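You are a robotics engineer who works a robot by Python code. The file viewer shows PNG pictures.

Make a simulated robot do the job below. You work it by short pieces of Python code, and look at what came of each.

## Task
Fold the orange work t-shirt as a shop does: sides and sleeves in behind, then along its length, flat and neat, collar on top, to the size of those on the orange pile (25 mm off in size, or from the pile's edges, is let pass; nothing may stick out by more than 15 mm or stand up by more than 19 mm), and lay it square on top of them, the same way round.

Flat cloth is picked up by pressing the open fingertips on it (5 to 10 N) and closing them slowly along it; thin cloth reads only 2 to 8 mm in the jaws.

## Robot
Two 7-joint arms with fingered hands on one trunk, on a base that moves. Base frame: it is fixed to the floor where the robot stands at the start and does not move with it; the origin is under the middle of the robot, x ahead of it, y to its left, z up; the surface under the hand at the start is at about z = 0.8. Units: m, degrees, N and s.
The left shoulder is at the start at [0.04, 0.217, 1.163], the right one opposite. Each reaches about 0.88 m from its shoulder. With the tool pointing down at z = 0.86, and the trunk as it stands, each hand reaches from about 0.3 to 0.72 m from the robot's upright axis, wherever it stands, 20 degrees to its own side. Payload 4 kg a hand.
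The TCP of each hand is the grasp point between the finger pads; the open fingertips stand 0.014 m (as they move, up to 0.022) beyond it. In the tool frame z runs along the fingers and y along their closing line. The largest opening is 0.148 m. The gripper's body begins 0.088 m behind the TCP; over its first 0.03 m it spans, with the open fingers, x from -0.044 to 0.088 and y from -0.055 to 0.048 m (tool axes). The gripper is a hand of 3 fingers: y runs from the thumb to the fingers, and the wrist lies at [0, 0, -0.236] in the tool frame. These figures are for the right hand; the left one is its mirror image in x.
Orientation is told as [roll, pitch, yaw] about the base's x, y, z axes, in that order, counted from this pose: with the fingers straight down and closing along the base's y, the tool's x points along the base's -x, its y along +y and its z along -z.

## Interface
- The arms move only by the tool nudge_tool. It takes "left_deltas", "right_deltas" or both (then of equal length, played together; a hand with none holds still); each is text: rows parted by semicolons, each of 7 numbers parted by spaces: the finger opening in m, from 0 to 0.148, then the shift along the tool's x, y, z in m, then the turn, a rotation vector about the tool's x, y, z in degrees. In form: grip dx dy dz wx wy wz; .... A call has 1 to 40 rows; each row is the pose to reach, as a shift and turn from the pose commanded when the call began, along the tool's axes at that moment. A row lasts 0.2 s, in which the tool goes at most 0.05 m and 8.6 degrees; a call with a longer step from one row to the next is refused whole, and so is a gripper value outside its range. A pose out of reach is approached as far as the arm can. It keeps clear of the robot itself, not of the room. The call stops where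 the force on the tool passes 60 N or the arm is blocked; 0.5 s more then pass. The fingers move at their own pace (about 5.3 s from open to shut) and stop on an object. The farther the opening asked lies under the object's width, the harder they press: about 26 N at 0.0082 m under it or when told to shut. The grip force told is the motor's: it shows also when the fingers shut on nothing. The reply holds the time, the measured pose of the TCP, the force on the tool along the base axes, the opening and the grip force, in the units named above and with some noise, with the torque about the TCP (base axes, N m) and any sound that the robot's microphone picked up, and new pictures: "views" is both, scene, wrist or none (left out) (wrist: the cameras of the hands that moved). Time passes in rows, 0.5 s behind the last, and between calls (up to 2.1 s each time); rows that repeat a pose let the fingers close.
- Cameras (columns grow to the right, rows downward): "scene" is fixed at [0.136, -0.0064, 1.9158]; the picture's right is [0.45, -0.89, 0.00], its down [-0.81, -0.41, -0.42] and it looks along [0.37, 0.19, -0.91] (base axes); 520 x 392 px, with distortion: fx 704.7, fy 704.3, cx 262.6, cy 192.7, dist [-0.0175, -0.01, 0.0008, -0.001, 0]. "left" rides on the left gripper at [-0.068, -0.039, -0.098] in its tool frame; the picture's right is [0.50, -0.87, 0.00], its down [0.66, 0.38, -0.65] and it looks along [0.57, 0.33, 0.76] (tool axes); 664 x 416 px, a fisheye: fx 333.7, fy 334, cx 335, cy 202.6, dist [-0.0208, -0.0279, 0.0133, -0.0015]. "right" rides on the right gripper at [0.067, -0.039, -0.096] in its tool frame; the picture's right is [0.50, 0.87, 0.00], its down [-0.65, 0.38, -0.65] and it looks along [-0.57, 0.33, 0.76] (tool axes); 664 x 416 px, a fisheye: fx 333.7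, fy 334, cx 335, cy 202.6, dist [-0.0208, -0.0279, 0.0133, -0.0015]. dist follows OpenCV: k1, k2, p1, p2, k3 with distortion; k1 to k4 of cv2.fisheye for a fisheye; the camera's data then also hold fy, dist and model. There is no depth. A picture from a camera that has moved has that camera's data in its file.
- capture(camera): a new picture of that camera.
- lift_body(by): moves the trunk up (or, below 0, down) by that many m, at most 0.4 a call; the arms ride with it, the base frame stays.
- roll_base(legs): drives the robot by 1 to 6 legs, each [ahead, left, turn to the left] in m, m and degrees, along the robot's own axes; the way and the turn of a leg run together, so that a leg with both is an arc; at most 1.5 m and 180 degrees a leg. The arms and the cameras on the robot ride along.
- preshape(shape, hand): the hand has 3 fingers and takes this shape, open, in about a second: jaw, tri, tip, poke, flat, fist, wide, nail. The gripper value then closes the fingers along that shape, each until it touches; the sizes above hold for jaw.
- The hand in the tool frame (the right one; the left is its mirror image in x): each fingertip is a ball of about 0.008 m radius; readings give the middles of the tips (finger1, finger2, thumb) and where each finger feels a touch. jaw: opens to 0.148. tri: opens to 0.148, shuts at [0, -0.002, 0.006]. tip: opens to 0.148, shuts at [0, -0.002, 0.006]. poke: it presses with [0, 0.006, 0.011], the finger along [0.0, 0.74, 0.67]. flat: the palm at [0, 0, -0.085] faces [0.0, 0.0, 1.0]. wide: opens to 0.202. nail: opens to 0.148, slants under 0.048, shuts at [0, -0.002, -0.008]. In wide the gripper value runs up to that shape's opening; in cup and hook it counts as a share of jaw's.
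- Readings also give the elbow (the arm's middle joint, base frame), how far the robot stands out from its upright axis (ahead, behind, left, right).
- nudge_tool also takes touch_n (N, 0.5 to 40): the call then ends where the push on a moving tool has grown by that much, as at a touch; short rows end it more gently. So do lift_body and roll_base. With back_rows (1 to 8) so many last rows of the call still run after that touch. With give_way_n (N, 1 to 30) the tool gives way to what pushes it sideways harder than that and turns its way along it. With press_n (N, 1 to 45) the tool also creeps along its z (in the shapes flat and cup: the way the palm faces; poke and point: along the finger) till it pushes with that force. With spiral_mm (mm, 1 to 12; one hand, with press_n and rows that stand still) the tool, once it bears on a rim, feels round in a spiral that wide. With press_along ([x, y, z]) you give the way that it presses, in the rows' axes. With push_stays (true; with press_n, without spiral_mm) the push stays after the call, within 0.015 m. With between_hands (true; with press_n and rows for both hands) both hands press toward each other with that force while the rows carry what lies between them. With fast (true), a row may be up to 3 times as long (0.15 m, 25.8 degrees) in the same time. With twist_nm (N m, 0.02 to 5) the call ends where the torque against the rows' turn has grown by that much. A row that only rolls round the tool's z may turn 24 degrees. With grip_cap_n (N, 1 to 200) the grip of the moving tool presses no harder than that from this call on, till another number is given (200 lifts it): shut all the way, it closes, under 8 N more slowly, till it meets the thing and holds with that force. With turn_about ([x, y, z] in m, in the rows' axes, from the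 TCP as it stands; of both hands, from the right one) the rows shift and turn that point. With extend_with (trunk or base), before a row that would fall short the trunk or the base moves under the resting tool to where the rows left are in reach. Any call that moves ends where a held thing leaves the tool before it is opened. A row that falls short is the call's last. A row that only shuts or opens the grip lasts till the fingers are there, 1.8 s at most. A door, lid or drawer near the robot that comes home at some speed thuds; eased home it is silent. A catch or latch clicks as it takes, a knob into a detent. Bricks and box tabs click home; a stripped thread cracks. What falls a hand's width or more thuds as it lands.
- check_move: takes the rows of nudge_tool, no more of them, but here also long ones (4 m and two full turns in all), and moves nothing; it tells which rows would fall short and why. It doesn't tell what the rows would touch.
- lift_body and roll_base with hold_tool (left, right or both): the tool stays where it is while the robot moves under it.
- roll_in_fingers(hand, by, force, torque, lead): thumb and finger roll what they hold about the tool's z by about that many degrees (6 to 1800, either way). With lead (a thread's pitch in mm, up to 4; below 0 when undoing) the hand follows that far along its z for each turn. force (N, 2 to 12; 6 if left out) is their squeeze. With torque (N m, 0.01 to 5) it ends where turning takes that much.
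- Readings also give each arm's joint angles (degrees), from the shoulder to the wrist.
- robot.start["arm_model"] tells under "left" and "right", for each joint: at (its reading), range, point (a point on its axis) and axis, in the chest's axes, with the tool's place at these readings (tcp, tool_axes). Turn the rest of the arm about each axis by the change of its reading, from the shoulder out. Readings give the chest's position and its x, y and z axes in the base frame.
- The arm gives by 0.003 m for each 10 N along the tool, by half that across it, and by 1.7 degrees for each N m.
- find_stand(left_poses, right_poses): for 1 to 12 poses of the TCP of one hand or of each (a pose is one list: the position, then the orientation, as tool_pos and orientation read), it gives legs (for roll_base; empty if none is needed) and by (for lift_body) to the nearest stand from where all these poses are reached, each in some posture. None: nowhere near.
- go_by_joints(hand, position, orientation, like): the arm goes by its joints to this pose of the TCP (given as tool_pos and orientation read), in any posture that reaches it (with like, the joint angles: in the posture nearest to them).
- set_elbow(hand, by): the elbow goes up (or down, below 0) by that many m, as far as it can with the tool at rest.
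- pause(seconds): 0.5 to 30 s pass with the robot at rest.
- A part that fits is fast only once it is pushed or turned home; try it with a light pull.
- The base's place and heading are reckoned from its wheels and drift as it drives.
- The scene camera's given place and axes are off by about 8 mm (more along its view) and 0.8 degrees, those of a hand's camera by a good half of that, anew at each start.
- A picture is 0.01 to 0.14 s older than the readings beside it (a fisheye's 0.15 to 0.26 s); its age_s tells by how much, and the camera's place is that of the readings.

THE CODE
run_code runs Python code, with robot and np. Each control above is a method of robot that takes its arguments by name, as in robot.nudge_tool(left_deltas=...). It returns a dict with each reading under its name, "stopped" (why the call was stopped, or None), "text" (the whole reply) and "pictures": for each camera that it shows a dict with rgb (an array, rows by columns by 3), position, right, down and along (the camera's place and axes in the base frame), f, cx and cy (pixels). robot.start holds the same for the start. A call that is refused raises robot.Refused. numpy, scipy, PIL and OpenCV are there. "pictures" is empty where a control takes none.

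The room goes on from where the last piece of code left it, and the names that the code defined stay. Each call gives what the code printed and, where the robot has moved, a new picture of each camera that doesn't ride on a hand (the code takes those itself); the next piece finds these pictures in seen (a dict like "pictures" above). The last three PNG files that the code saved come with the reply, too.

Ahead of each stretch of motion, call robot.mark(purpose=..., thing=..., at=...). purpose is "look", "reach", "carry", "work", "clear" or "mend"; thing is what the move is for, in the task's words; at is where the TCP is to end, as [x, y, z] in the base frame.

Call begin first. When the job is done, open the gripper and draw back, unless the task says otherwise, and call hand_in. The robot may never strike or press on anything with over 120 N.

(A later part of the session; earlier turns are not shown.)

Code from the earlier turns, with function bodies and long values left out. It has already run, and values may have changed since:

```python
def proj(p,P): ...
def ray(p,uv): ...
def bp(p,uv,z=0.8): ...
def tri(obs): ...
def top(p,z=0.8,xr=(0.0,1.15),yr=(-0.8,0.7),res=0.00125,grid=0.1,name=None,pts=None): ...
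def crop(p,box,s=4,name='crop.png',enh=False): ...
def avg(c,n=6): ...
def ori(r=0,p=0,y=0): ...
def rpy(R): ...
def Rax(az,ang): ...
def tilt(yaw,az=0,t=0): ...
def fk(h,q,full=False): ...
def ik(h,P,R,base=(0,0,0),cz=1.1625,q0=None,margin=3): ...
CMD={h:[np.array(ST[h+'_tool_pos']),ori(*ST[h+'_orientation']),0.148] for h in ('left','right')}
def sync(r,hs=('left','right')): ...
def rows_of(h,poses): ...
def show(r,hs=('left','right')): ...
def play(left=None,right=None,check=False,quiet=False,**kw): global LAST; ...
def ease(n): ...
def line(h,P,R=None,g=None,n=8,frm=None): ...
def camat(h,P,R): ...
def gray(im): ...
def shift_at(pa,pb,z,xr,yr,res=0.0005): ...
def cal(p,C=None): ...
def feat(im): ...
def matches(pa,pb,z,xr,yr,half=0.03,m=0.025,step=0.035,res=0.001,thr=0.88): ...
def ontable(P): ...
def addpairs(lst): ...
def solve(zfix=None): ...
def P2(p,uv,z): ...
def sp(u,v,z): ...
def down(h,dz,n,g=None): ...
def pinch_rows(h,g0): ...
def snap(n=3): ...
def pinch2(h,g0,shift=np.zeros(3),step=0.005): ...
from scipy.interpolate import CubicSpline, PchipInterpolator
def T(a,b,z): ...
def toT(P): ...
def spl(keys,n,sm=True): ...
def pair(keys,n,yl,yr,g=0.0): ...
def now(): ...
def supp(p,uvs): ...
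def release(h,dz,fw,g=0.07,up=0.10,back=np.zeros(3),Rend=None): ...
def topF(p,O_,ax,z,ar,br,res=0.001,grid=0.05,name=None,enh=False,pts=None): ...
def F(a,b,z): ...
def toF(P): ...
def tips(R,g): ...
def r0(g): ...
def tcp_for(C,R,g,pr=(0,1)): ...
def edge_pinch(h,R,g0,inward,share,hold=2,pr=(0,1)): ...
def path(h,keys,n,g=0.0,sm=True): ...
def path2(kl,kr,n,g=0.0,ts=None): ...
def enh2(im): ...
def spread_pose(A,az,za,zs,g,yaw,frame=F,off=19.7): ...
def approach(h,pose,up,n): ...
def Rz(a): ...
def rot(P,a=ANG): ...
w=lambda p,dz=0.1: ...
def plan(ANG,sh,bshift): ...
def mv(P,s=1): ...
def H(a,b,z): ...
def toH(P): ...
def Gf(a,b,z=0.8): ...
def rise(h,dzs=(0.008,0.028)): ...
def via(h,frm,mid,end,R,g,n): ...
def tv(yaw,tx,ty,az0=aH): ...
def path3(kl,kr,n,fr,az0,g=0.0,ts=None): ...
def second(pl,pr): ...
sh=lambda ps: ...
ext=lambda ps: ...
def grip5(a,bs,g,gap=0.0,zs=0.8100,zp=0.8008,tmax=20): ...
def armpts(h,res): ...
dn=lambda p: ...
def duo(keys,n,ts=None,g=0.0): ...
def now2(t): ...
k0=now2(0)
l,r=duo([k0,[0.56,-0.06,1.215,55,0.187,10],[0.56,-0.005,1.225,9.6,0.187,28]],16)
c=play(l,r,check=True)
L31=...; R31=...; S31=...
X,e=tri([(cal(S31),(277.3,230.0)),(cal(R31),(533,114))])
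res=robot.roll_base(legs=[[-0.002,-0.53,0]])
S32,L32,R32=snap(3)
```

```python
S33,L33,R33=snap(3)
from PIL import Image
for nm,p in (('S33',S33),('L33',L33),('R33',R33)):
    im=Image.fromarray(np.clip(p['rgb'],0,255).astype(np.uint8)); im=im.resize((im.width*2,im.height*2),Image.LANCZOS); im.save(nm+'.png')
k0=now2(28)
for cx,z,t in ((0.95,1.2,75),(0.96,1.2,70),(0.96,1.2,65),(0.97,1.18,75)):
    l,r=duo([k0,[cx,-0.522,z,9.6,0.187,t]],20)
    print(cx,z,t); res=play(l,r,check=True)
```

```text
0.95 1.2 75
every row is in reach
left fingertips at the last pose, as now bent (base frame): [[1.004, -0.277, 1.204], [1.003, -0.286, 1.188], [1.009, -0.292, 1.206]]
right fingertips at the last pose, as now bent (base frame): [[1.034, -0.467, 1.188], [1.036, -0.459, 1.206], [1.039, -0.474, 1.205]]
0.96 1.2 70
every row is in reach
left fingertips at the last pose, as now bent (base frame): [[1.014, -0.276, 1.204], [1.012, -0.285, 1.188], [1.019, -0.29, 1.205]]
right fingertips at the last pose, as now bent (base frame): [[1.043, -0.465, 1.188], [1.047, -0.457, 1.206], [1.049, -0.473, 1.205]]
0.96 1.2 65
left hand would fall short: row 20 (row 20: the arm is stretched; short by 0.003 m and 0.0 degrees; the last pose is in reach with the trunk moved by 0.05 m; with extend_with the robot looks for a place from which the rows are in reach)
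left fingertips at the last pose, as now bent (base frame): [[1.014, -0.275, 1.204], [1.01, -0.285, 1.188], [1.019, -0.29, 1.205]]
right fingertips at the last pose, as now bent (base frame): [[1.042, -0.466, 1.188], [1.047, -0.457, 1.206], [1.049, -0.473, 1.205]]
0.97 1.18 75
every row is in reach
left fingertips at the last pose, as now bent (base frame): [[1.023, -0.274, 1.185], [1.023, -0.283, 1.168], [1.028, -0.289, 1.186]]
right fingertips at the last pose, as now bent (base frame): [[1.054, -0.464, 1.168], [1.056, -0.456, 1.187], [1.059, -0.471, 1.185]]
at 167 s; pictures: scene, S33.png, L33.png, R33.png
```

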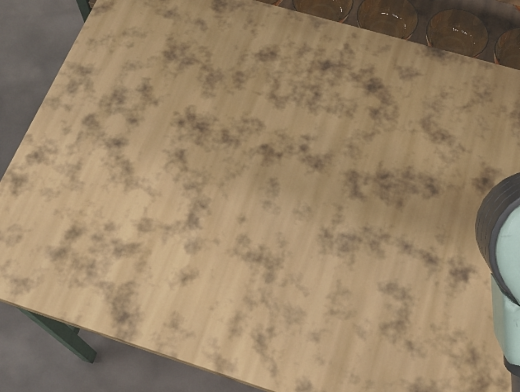

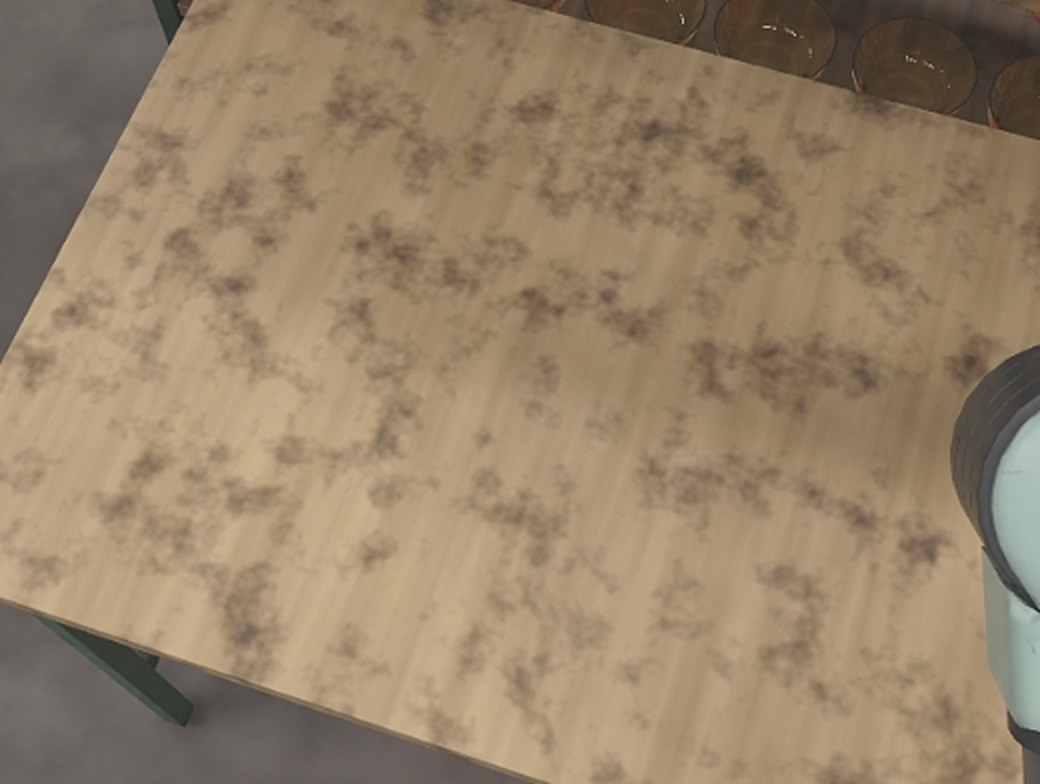

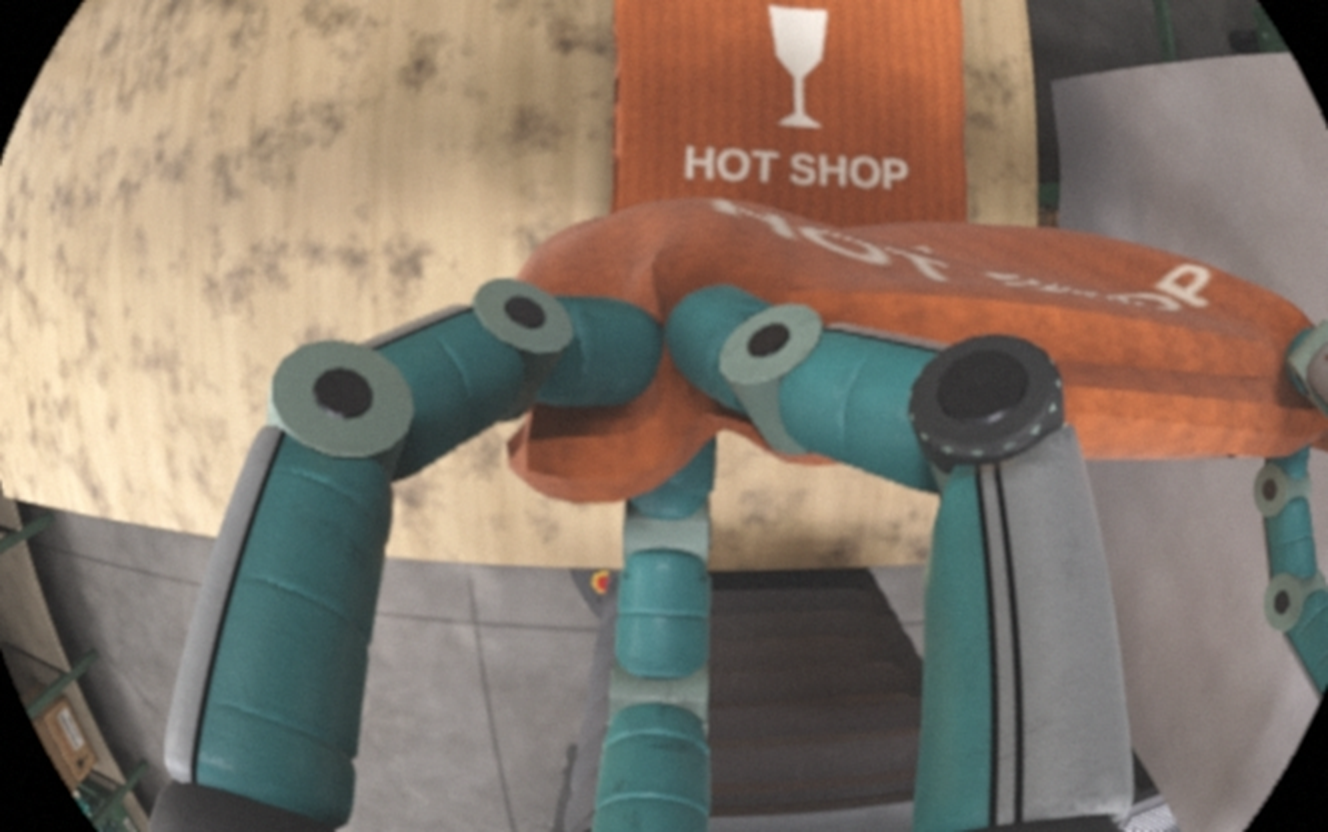

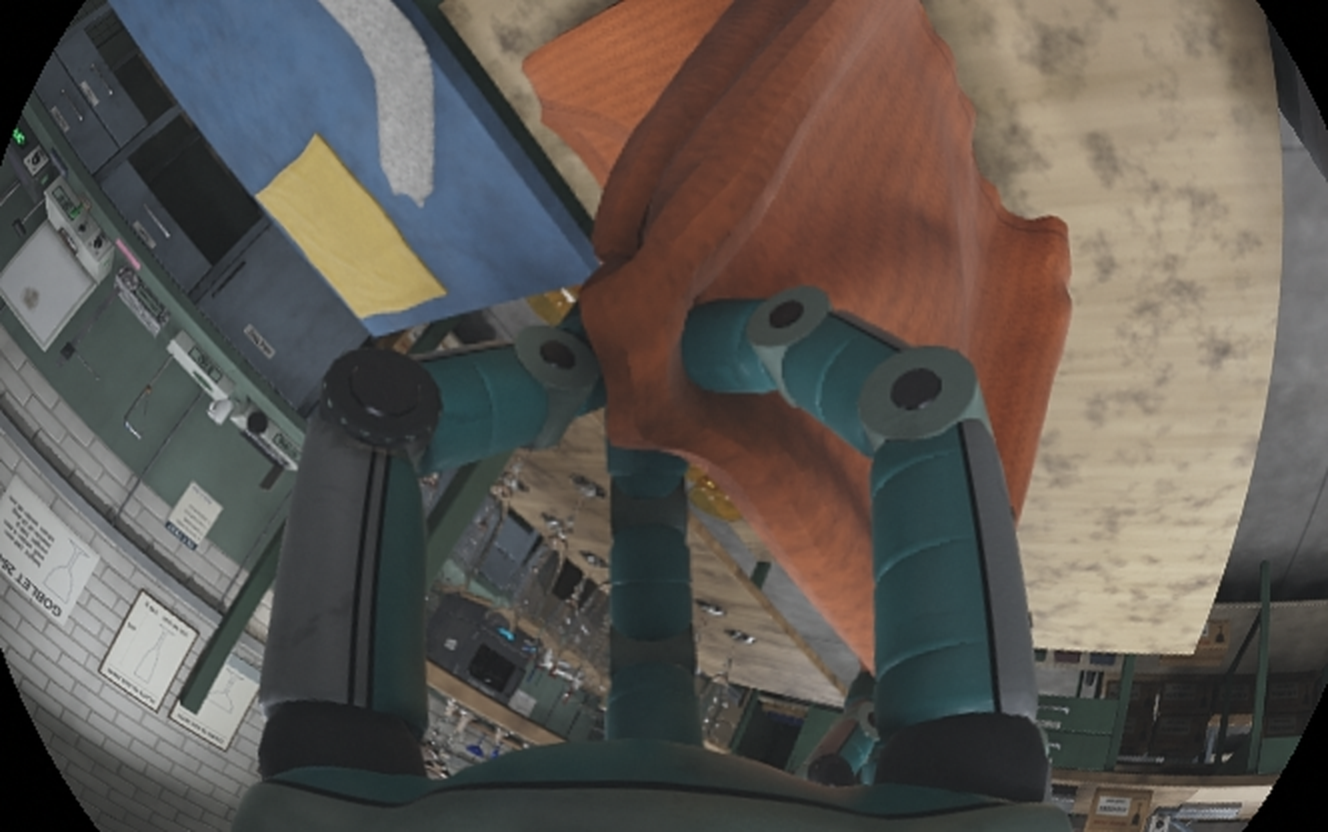

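```python
k0=now2(28)
k1=[0.95,-0.521,1.205,9.6,0.187,70]
l,r=duo([k0,k1],22)
robot.mark(purpose='carry',thing='folded orange work t-shirt, over the far edge of the pile',at=[float(x) for x in T(*k1[:3])])
res=play(l,r)
S34,L34,R34=snap(3)
def big(p,nm,s=2):
    im=Image.fromarray(np.clip(p['rgb'],0,255).astype(np.uint8)); im=im.resize((im.width*s,im.height*s),Image.LANCZOS); im.save(nm+'.png')
big(L34,'L34'); big(R34,'R34')
```

```text
t 172.5 stopped None
left [1.0017, -0.2809, 1.2055] [-54.0, -54.5, 69.0] F [-0.5, -0.1, -1.4] gap 0.0196 gf 25.6 q [99.4, 6.0, -94.0, 42.3, -149.2, 50.5, -13.8]
   tips [[-0.0058, 0.0012, 0.0008], [0.0121, 0.0031, 0.0027], [0.0002, -0.0116, 0.0036]] elbow [0.515, -0.221, 1.263]
right [1.0339, -0.4647, 1.2053] [-53.7, -54.5, 68.8] F [-2.8, -2.1, 0.2] gap 0.0196 gf 26.0 q [98.1, 8.2, -89.9, 43.8, -151.3, 51.3, 103.4]
   tips [[0.0112, 0.0048, 0.0018], [-0.0094, 0.0027, 0.002], [0.0009, -0.0107, 0.0016]] elbow [0.593, -0.679, 1.257]
base [0.159, -0.5082, 9.8] chest [0.1641, -0.509, 1.2044]
   left joints allow a turn about the tool's z of [170.0, -200.0]
   right joints allow a turn about the tool's z of [80.0, -300.0]
at 173 s; pictures: scene, L34.png, R34.png
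```

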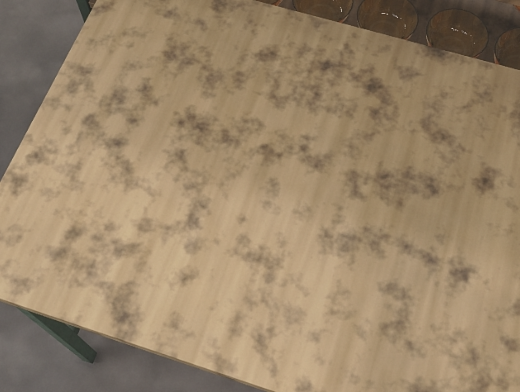

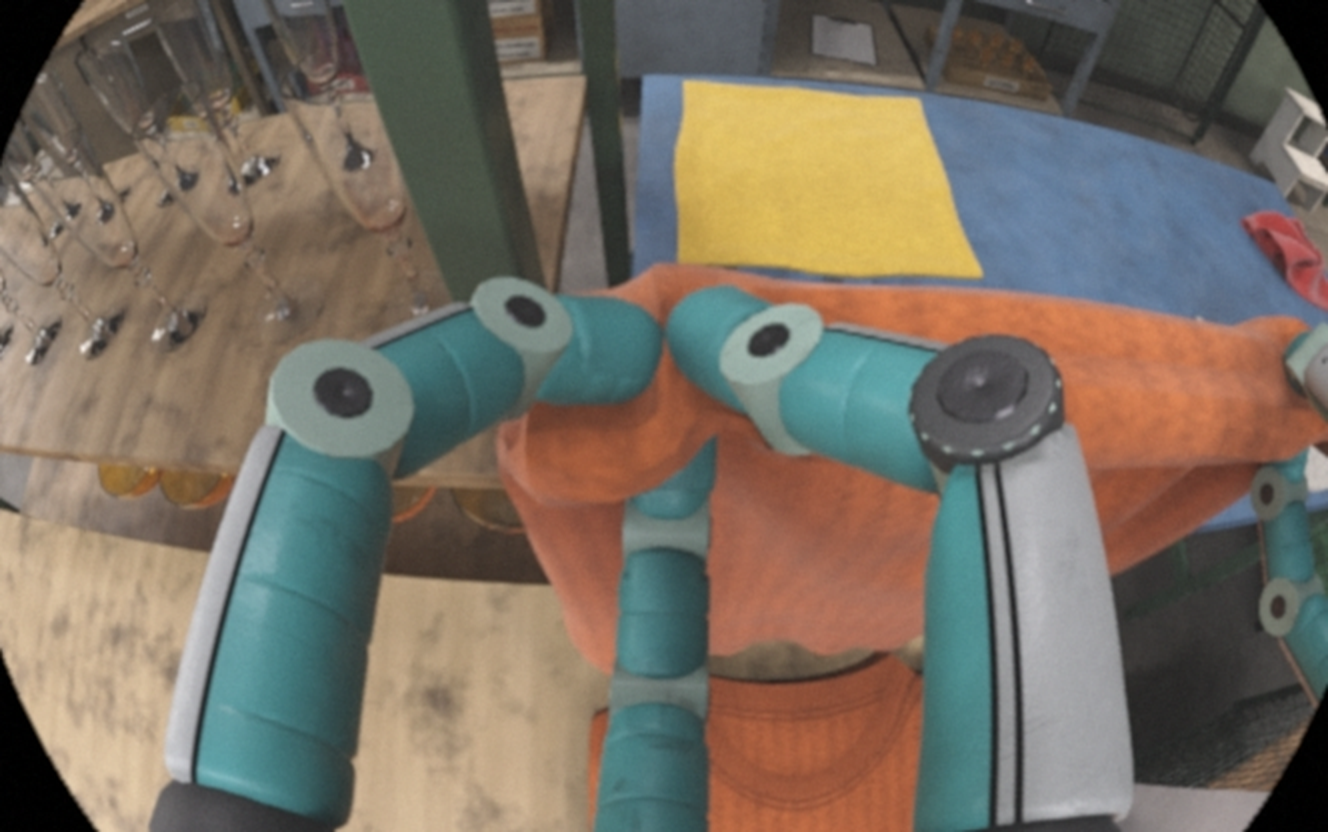

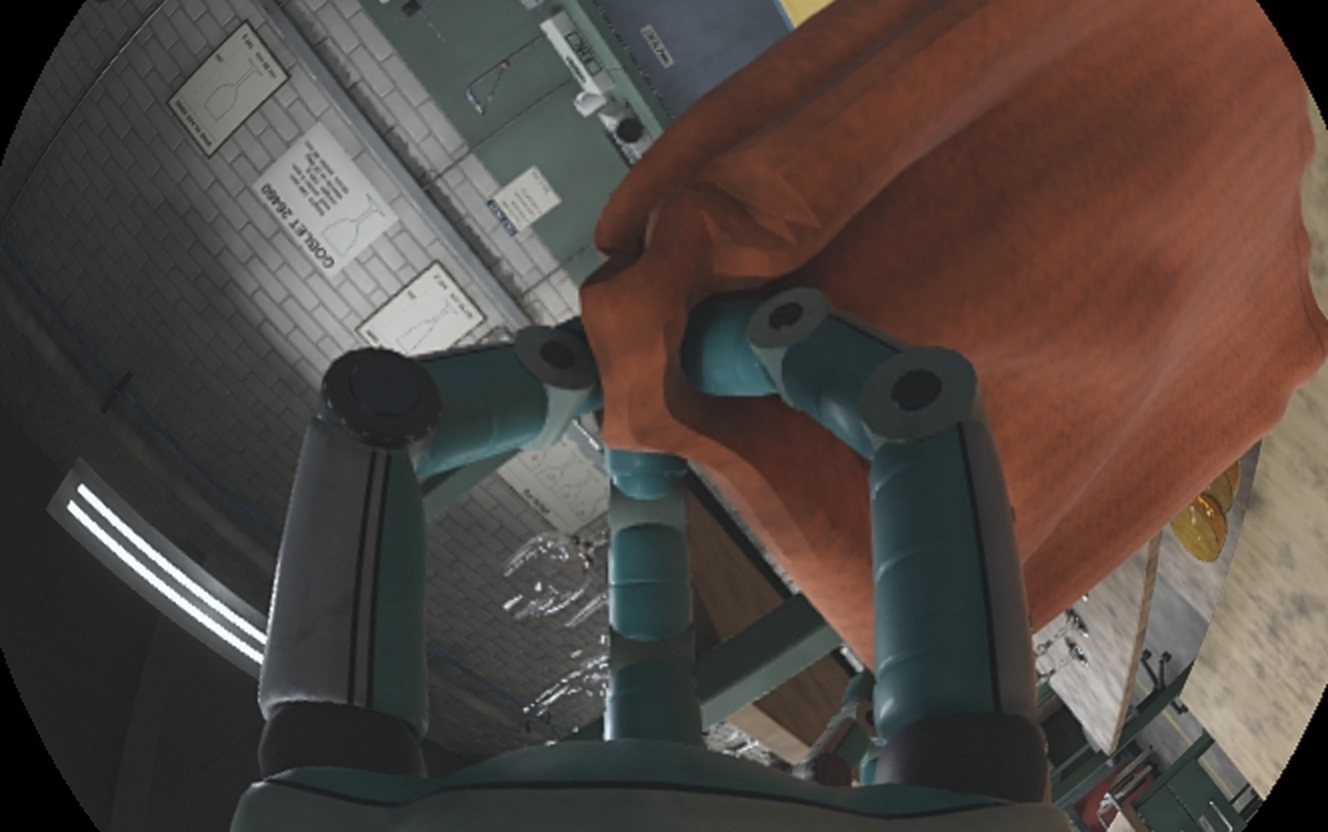

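```python
crop(L34,(270,290,480,416),6,'cL34',True) if False else None
import inspect
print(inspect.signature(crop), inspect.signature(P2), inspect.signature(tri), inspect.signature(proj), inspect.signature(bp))
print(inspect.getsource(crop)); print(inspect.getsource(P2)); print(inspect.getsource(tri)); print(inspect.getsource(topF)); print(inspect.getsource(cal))
```

```text
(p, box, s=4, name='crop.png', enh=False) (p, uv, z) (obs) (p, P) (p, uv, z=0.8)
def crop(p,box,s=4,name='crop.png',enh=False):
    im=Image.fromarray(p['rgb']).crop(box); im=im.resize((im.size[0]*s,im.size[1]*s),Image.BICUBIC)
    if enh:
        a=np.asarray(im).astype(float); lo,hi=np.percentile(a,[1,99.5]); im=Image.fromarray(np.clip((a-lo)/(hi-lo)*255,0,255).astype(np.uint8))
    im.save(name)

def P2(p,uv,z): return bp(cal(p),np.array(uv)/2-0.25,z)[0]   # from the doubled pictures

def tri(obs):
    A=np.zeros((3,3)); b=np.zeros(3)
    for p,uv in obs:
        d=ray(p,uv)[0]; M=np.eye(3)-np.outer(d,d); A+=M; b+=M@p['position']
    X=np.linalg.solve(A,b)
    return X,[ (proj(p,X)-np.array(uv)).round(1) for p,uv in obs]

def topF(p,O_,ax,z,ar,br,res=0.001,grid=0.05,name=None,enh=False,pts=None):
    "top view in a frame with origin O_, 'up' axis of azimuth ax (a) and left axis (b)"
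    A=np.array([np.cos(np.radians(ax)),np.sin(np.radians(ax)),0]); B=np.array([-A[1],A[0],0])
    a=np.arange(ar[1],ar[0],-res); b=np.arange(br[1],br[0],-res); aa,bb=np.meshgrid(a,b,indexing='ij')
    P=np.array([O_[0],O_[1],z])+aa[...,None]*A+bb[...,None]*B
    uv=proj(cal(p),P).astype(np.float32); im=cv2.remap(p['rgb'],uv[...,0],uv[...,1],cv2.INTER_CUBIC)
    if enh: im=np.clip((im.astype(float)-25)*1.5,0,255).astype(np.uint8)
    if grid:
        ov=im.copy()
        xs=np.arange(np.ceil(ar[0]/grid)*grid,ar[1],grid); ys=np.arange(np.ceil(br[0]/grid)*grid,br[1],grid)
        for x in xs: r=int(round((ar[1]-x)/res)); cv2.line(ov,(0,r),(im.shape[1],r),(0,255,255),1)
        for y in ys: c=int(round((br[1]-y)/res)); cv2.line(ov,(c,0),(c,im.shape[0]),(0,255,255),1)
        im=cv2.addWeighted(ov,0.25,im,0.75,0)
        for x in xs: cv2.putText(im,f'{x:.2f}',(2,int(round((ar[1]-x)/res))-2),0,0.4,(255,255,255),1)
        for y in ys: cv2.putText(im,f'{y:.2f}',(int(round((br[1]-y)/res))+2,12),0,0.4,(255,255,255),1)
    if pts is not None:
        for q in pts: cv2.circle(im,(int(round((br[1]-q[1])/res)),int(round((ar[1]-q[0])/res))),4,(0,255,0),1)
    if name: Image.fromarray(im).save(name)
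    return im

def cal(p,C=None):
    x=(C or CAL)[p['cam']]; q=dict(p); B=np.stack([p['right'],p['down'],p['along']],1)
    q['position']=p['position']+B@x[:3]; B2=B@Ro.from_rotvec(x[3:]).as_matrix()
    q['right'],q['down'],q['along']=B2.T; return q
at 173 s; pictures: none, as the robot has not moved
```

```python
crop(L34,(270,290,480,416),6,'cL34.png',True)
crop(R34,(560,0,664,300),4,'cR34.png',True)
topF(L34,(0,0),8.7,0.848,(0.70,1.10),(-0.72,-0.32),0.0005,0.05,name='tL34.png',enh=False)
for uvR in ((1310,150),(1310,240),(1327,340),(1290,395),(1262,440)):
    best=[]
    for uvL in ((575,655),(590,667),(610,672),(715,655),(745,648),(780,640),(820,652),(860,652),(890,648),(920,637)):
        X,e=tri([(cal(L34),np.array(uvL)/2-.25),(cal(R34),np.array(uvR)/2-.25)])
        best.append((float(np.abs(np.array(e)).sum()),uvL,toT(X).round(3)))
    best.sort(key=lambda x:x[0]); print(uvR,best[:3])
```

```text
(1310, 150) [(0.8, (860, 652), array([ 0.936, -0.541,  0.931])), (4.3, (780, 640), array([ 0.957, -0.505,  0.87 ])), (5.8, (820, 652), array([ 0.944, -0.524,  0.903]))]
(1310, 240) [(1.1, (745, 648), array([ 0.944, -0.477,  0.908])), (8.7, (715, 655), array([ 0.946, -0.462,  0.889])), (10.2, (820, 652), array([ 0.931, -0.511,  0.954]))]
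(1327, 340) [(0.7, (610, 672), array([ 0.931, -0.396,  0.881])), (1.0, (590, 667), array([ 0.936, -0.381,  0.866])), (3.9, (575, 655), array([ 0.942, -0.368,  0.852]))]
(1290, 395) [(2.0, (575, 655), array([ 0.937, -0.379,  0.922])), (6.4, (610, 672), array([ 0.928, -0.402,  0.943])), (6.699999999999999, (590, 667), array([ 0.932, -0.39 ,  0.932]))]
(1262, 440) [(3.5, (575, 655), array([ 0.932, -0.385,  0.967])), (7.800000000000001, (610, 672), array([ 0.924, -0.405,  0.982])), (8.3, (590, 667), array([ 0.927, -0.395,  0.975]))]
at 173 s; pictures: cL34.png, cR34.png, tL34.png
```

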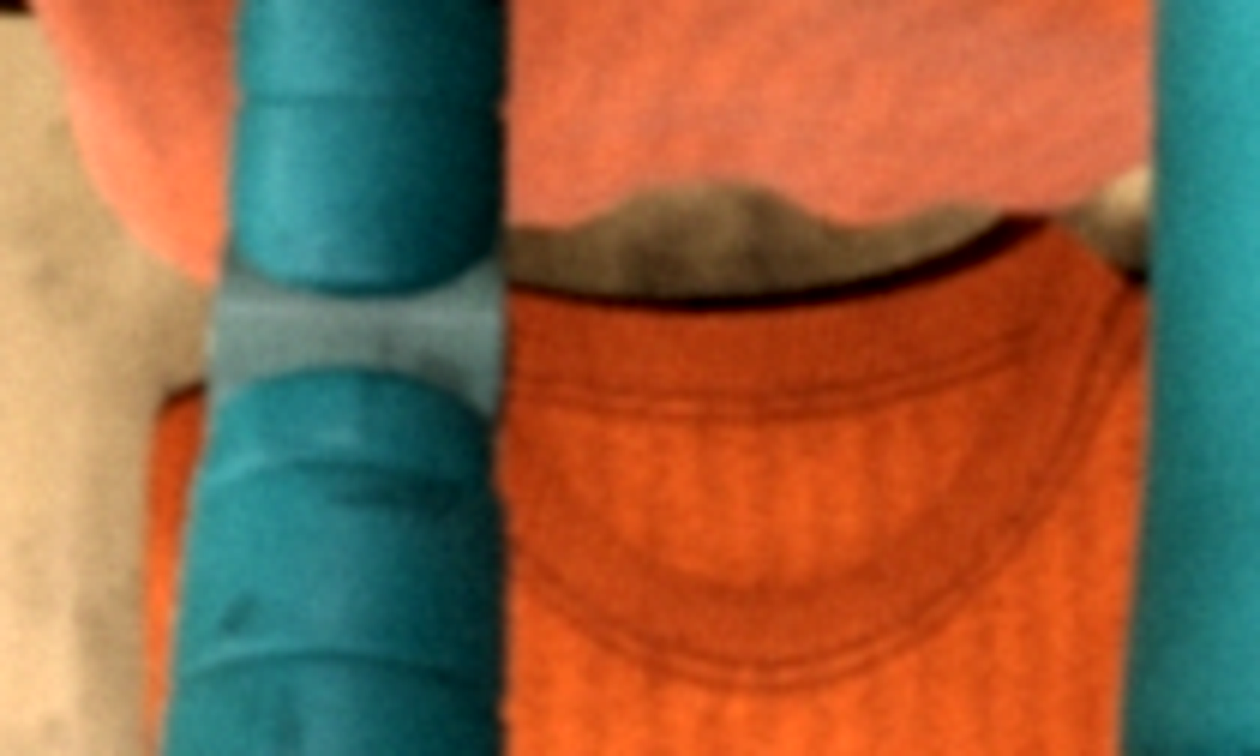

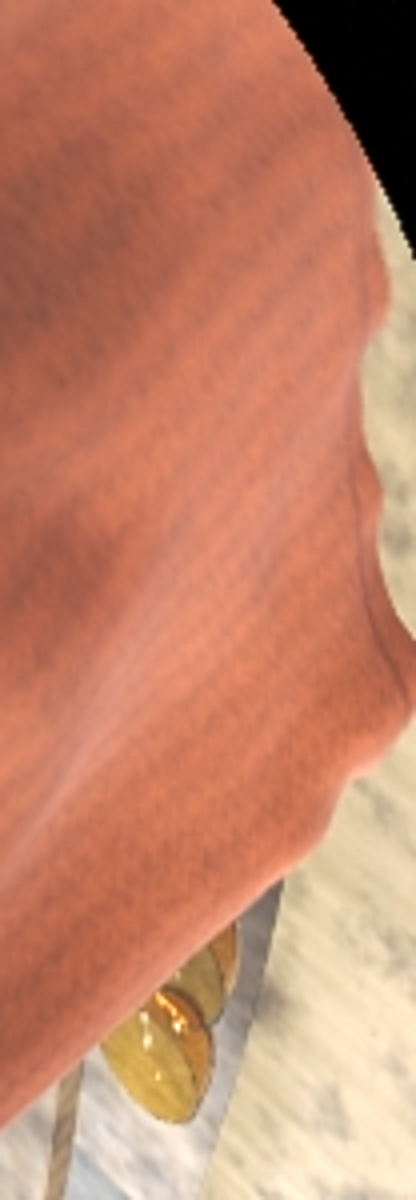

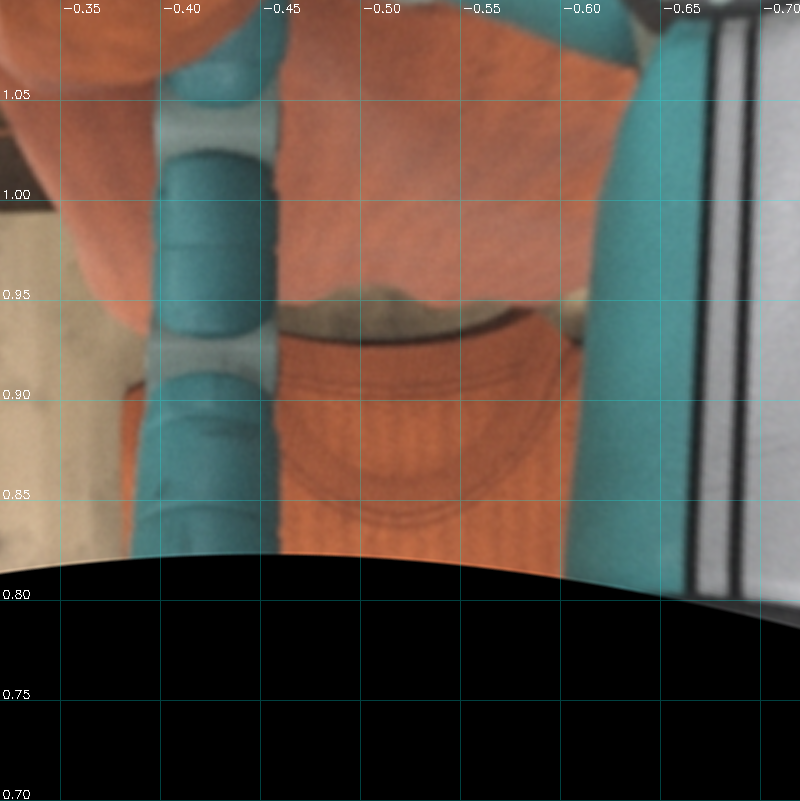

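```python
k0=now2(70); print(np.round(k0,4))
keys=[k0,
 [0.946,-0.520,1.160,9.6,0.187,68],
 [0.890,-0.520,1.130,9.6,0.187,62],
 [0.835,-0.521,1.100,9.6,0.187,56],
 [0.775,-0.521,1.052,9.6,0.187,50],
 [0.720,-0.522,1.000,9.6,0.187,48],
 [0.675,-0.522,0.950,9.6,0.187,48],
 [0.635,-0.523,0.897,9.6,0.187,50]]
l,r=duo(keys,32)
chk=play(l,r,check=True)
if 'every row is in reach' in chk['text']:
    robot.mark(purpose='carry',thing='folded orange work t-shirt, laid onto the orange pile',at=[float(x) for x in T(*keys[-1][:3])])
    res=play(l,r)
    S35,L35,R35=snap(3)
    big(L35,'L35'); big(R35,'R35')
```

```text
[ 0.95  -0.521  1.205  9.6    0.187 70.   ]
left hand would fall short: row 28, 29, 30, 31, 32 (row 28: joint 3, 5 at its end (1 is at the shoulder); short by 0.014 m and 1.0 degrees; another posture of the arm reaches the last pose; with extend_with the robot looks for a place from which the rows are in reach)
right hand would fall short: row 27, 28, 29, 30, 31, 32 (row 27: joint 5, 7 at its end (1 is at the shoulder); short by 0.009 m and 1.0 degrees; another posture of the arm reaches the last pose; with extend_with the robot looks for a place from which the rows are in reach)
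left fingertips at the last pose, as now bent (base frame): [[0.694, -0.325, 0.9], [0.687, -0.335, 0.886], [0.699, -0.34, 0.9]]
right fingertips at the last pose, as now bent (base frame): [[0.717, -0.516, 0.886], [0.728, -0.507, 0.901], [0.73, -0.522, 0.9]]
at 174 s; pictures: scene
```

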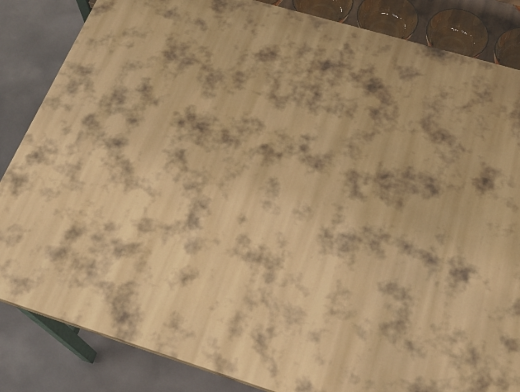

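```python
import io,contextlib
def chk2(l,r):
    with contextlib.redirect_stdout(io.StringIO()):
        c=play(l,r,check=True)
    return '\n'.join(x for x in c['text'].split('\n') if 'fingertips' not in x)
def mk(tl,end=True):
    ks=[k0,[0.946,-0.520,1.160,9.6,0.187,68],[0.890,-0.520,1.130,9.6,0.187,62],[0.835,-0.521,1.100,9.6,0.187,56],
     [0.775,-0.521,1.052,9.6,0.187,tl[0]],[0.720,-0.522,1.000,9.6,0.187,tl[1]],[0.675,-0.522,0.950,9.6,0.187,tl[2]],[0.635,-0.523,0.897,9.6,0.187,tl[3]]]
    if end: ks+= [[0.607,-0.523,0.872,9.6,0.187,tl[4]],[0.55,-0.523,0.91,9.6,0.187,tl[4]]]
    return ks
for tl in ((50,46,42,40,40),(48,42,38,35,35),(48,40,34,30,30),(55,58,60,62,65),(60,68,72,75,78)):
    l,r=duo(mk(tl),40); print(tl); print(chk2(l,r))
print(robot.start['arm_model']['left'])
```

```text
(50, 46, 42, 40, 40)
left hand would fall short: row 34, 35, 36, 37, 38, 39, 40 (row 34: joint 3, 5 at its end (1 is at the shoulder); short by 0.011 m and 1.0 degrees; another posture of the arm reaches the last pose; with extend_with the robot looks for a place from which the rows are in reach)
right hand would fall short: row 33, 34, 35, 36, 37, 38, 39, 40 (row 33: joint 5, 7 at its end (1 is at the shoulder); short by 0.009 m and 1.0 degrees; another posture of the arm reaches the last pose; with extend_with the robot looks for a place from which the rows are in reach)
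(48, 42, 38, 35, 35)
every row is in reach
(48, 40, 34, 30, 30)
every row is in reach
(55, 58, 60, 62, 65)
left hand would fall short: row 23, 24, 25, 26, 27, 28, 29, 30, 31, 32, 33, 34, 35, 36, 37, 38, 39, 40 (row 23: joint 3, 5 at its end (1 is at the shoulder); short by 0.019 m and 1.0 degrees; another posture of the arm reaches the last pose; with extend_with the robot looks for a place from which the rows are in reach)
right hand would fall short: row 22, 23, 24, 25, 26, 27, 28, 29, 30, 31, 32, 33, 34, 35, 36, 37, 38, 39, 40 (row 22: joint 5, 7 at its end (1 is at the shoulder); short by 0.008 m and 1.0 degrees; another posture of the arm reaches the last pose; with extend_with the robot looks for a place from which the rows are in reach)
(60, 68, 72, 75, 78)
left hand would fall short: row 20, 21, 22, 23, 24, 25, 26, 27, 28, 29, 30, 31, 32, 33, 34, 35, 36, 37, 38, 39, 40 (row 20: joint 3, 5 at its end (1 is at the shoulder); short by 0.01 m and 2.0 degrees; another posture of the arm reaches the last pose; with extend_with the robot looks for a place from which the rows are in reach)
right hand would fall short: row 20, 21, 22, 23, 24, 25, 26, 27, 28, 29, 30, 31, 32, 33, 34, 35, 36, 37, 38, 39, 40 (row 20: joint 5, 7 at its end (1 is at the shoulder); short by 0.016 m and 2.0 degrees; another posture of the arm reaches the last pose; with extend_with the robot looks for a place from which the rows are in reach)
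{'at': [94.22, 63.41, -67.65, 130.9, -123.72, 138.39, -71.9], 'range': [[-66.0, 170.0], [-23.0, 147.0], [-147.0, 147.0], [2.0, 144.0], [-164.0, 164.0], [-164.0, 164.0], [-172.0, 172.0]], 'point': [[0.0351, 0.1449, 0.0012], [0.0351, 0.2151, 0.0012], [0.084, 0.313, 0.0052], [0.222, 0.5292, 0.0277], [0.2753, 0.4614, 0.0649], [0.3336, 0.2917, 0.1237], [0.334, 0.2918, 0.0687]], 'axis': [[0.0, -1.0, -0.0013], [-0.0777, -0.0013, 0.997], [-0.4463, -0.8942, -0.0359], [0.4109, -0.169, -0.8959], [-0.3087, 0.8988, -0.3112], [0.266, 0.8221, 0.5034], [-0.007, -0.0016, 1.0]], 'slides': [False, False, False, False, False, False, False], 'tcp': [0.3352, 0.292, -0.112], 'tool_axes': [[-1.0, 0.0007, -0.007], [0.0006, 1.0, 0.0016], [0.007, 0.0016, -1.0]]}
at 174 s; pictures: scene
```

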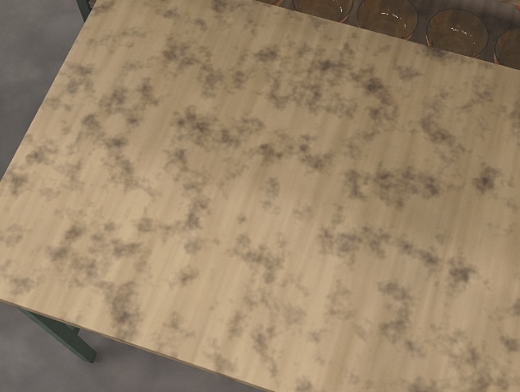

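```python
tl=(48,42,38,36,36)
l,r=duo(mk(tl),40); t_=chk2(l,r); print(t_)
if 'every row is in reach' not in t_: tl=(48,42,38,35,35)
keys=mk(tl,end=False)
l,r=duo(keys,32)
t_=chk2(l,r); print(tl,t_)
if 'every row is in reach' in t_:
    robot.mark(purpose='carry',thing='folded orange work t-shirt, laid onto the orange pile',at=[float(x) for x in T(*keys[-1][:3])])
    res=play(l,r)
    S35,L35,R35=snap(3)
    big(L35,'L35'); big(R35,'R35')
```

```text
every row is in reach
(48, 42, 38, 36, 36) every row is in reach
t 179.4 stopped stopped in row 25 (right hand): the arm was blocked (forearm on something outside); the commanded pose is now the measured one
left [0.7611, -0.3166, 0.9874] [-23.8, -34.3, 47.0] F [0.0, 0.2, -1.2] gap 0.0196 gf 26.3 q [97.9, 24.5, -107.9, 103.7, -153.2, 82.6, 7.7]
   tips [[-0.0058, 0.0012, 0.0008], [0.0121, 0.0031, 0.0027], [0.0002, -0.0116, 0.0036]] elbow [0.476, -0.109, 1.242]
right [0.7976, -0.4967, 1.0031] [-24.8, -35.7, 48.2] F [-1.4, -1.9, 0.4] gap 0.0193 gf 26.5 q [97.6, 26.8, -105.6, 104.5, -154.7, 83.8, 124.9]
   tips [[0.0113, 0.0063, 0.003], [-0.0094, 0.0027, 0.002], [0.0009, -0.0107, 0.0016]] elbow [0.588, -0.797, 1.241]
base [0.1589, -0.508, 9.8] chest [0.1606, -0.5047, 1.2034]
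   left joints allow a turn about the tool's z of [210.0, -180.0]
   right joints allow a turn about the tool's z of [60.0, -330.0]
   the right forearm leant on something, up to 90 N 
   hardest press of base, trunk or arm so far 61 N
   stops so far 1
   stopped in row 25 (right hand) the arm was blocked (forearm on something outside); the commanded pose is now the measured one
at 180 s; hardest press of base, trunk or arm so far: 61 N; pictures: scene, L35.png, R35.png
```

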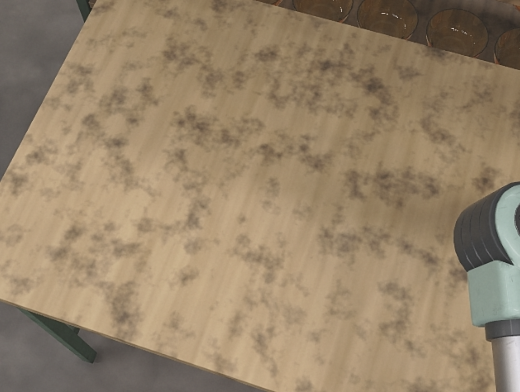

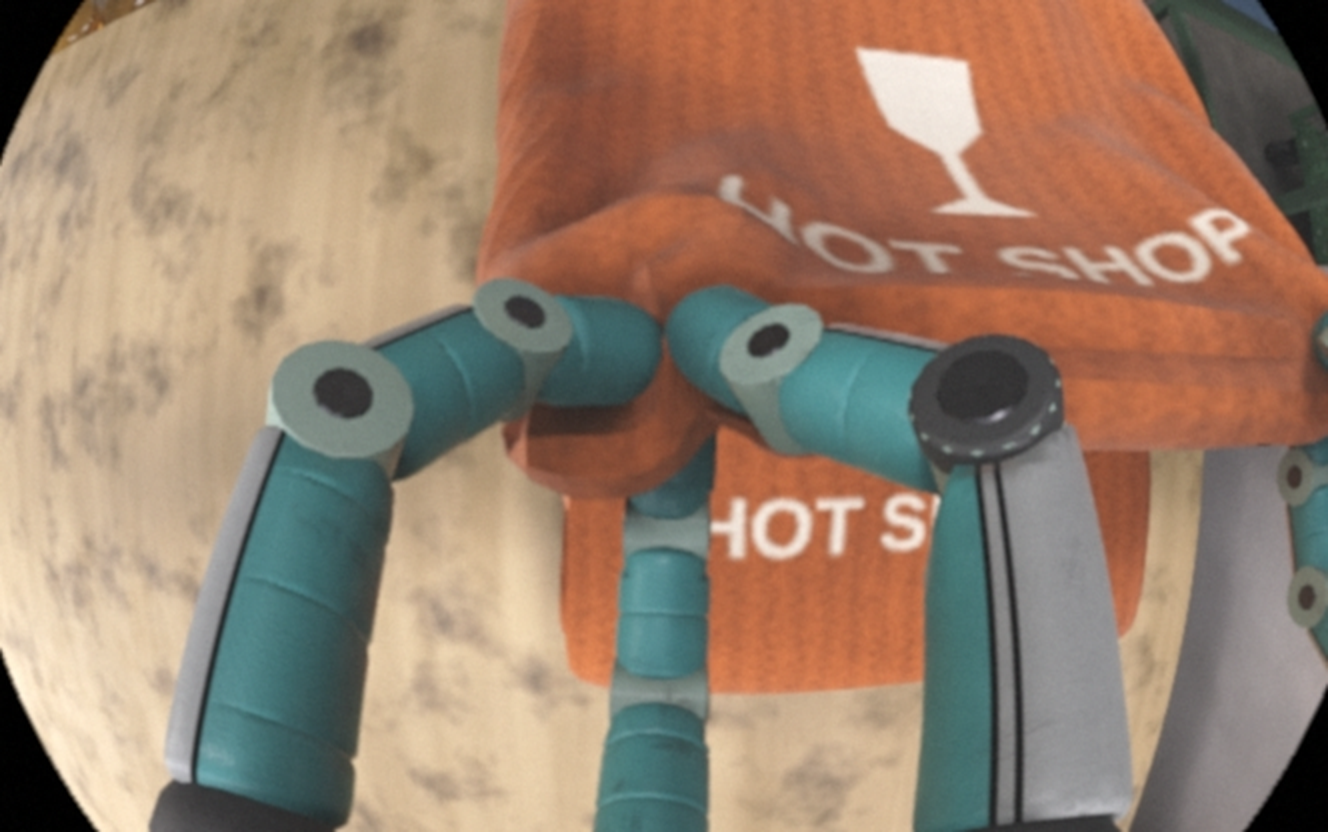

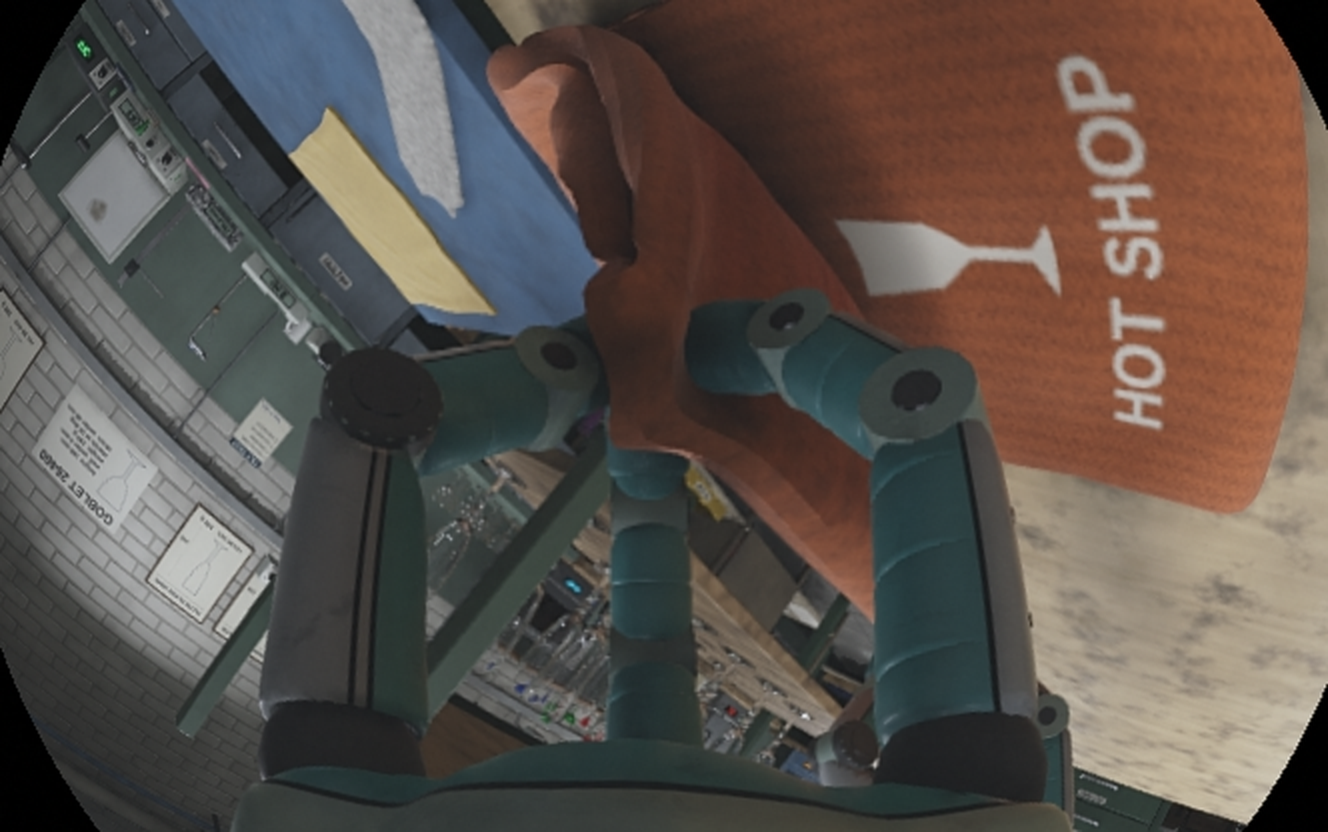

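```python
def rayT(p,uv):
    q=cal(p); d=ray(q,np.array(uv)/2-.25)[0]; return toT(q['position']),toT(d)
print('cams',toT(L33['position']).round(3),toT(L35['position']).round(3),toT(L34['position']).round(3))
for z in (0.8,0.9,1.0,1.05,1.1,1.15):
    print('z',z)
    for nm,p,uvs in (('L33',L33,((1052,80),(1062,222),(1290,55))),('L35',L35,((1205,455),(1185,640),(1140,815))),('L34',L34,((1135,785),(1230,800)))):
        out=[]
        for uv in uvs:
            o,d=rayT(p,uv); s=(z-o[2])/d[2]; out.append((o+s*d)[:2].round(3).tolist() if s>0 else None)
        print('   ',nm,out)
print(res.keys())
print('elbow R T',toT(res['right_elbow']) if 'right_elbow' in res else None)
Rr=CMD['right'][1]; print('wrist R',toT(CMD['right'][0]+Rr@[0,0,-0.236]),'tcp',toT(CMD['right'][0]))
print(res['text'])
crop(L35,(500,150,664,416),4,'cL35.png',True)
crop(L33,(480,0,664,416),3,'cL33.png',True)
```

```text
cams [ 0.588 -0.428  1.349] [ 0.701 -0.427  1.114] [ 0.884 -0.429  1.312]
z 0.8
    L33 [[0.779, -0.782], [0.642, -0.791], [0.948, -1.229]]
    L35 [[0.676, -0.762], [0.556, -0.766], [0.414, -0.773]]
    L34 [[0.795, -0.844], [0.736, -0.987]]
z 0.9
    L33 [[0.744, -0.717], [0.632, -0.724], [0.881, -1.081]]
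    L35 [[0.685, -0.653], [0.604, -0.655], [0.509, -0.66]]
    L34 [[0.814, -0.763], [0.767, -0.877]]
z 1.0
    L33 [[0.708, -0.652], [0.622, -0.658], [0.815, -0.933]]
    L35 [[0.694, -0.543], [0.653, -0.545], [0.605, -0.547]]
    L34 [[0.833, -0.681], [0.797, -0.767]]
z 1.05
    L33 [[0.69, -0.619], [0.617, -0.624], [0.781, -0.859]]
    L35 [[0.699, -0.488], [0.678, -0.489], [0.653, -0.49]]
    L34 [[0.842, -0.64], [0.813, -0.712]]
z 1.1
    L33 [[0.673, -0.587], [0.612, -0.591], [0.748, -0.785]]
    L35 [[0.703, -0.434], [0.702, -0.434], [0.7, -0.434]]
    L34 [[0.852, -0.6], [0.828, -0.657]]
z 1.15
    L33 [[0.655, -0.554], [0.607, -0.557], [0.714, -0.711]]
    L35 [None, None, None]
    L34 [[0.861, -0.559], [0.843, -0.603]]
dict_keys(['stopped', 'text', 'time_s', 'left_tool_pos', 'left_orientation', 'left_ft_force', 'left_ft_torque', 'left_finger_gap', 'left_gripper_force', 'left_shape', 'left_fingertips', 'left_joint angles', 'left_elbow', 'right_tool_pos', 'right_orientation', 'right_ft_force', 'right_ft_torque', 'right_finger_gap', 'right_gripper_force', 'right_shape', 'right_fingertips', 'right_joint angles', 'right_elbow', "left joints allow a turn about the tool's z of", "right joints allow a turn about the tool's z of", 'the right forearm leant on something, up to 90 N', 'trunk travel left (down, up)', 'robot x, y, heading', 'stands out', 'chest position', 'chest axes', 'hardest press of base, trunk or arm so far', 'stops so far', 'stopped in row 25 (right hand)', 'pictures'])
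elbow R T [ 0.46067953 -0.87677099  1.241     ]
wrist R [ 0.55386082 -0.61476636  1.17707711] tcp [ 0.71329147 -0.61163054  1.0031    ]
time_s: 179.4
left_tool_pos: [0.7611, -0.3166, 0.9874]
left_orientation: [-23.8, -34.3, 47.0]
left_ft_force: [0.0, 0.2, -1.2]
left_ft_torque: [-0.12, -0.18, -0.14]
left_finger_gap: 0.0196
left_gripper_force: 26.3
left_shape: jaw
left_fingertips: [[-0.0058, 0.0012, 0.0008], [0.0121, 0.0031, 0.0027], [0.0002, -0.0116, 0.0036]]
left_joint angles: [97.9, 24.5, -107.9, 103.7, -153.2, 82.6, 7.7]
left_elbow: [0.476, -0.109, 1.242]
right_tool_pos: [0.7976, -0.4967, 1.0031]
right_orientation: [-24.8, -35.7, 48.2]
right_ft_force: [-1.4, -1.9, 0.4]
right_ft_torque: [0.33, -0.01, 0.31]
right_finger_gap: 0.0193
right_gripper_force: 26.5
right_shape: jaw
right_fingertips: [[0.0113, 0.0063, 0.003], [-0.0094, 0.0027, 0.002], [0.0009, -0.0107, 0.0016]]
right_joint angles: [97.6, 26.8, -105.6, 104.5, -154.7, 83.8, 124.9]
right_elbow: [0.588, -0.797, 1.241]
left joints allow a turn about the tool's z of: [210.0, -180.0]
right joints allow a turn about the tool's z of: [60.0, -330.0]
the right forearm leant on something, up to 90 N
trunk travel left (down, up): [-0.376, 0.13]
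robot x, y, heading: [0.1589, -0.508, 9.8]
stands out: [0.66, 0.28, 0.41, 0.42]
chest position: [0.1606, -0.5047, 1.2034]
chest axes: [[0.9859, 0.1674, -0.004], [-0.1674, 0.9859, -0.004], [0.0032, 0.0046, 1.0]]
hardest press of base, trunk or arm so far: 61 N
stops so far: 1
stopped in row 25 (right hand): the arm was blocked (forearm on something outside); the commanded pose is now the measured one
at 180 s; hardest press of base, trunk or arm so far: 61 N; pictures: cL35.png, cL33.png
```

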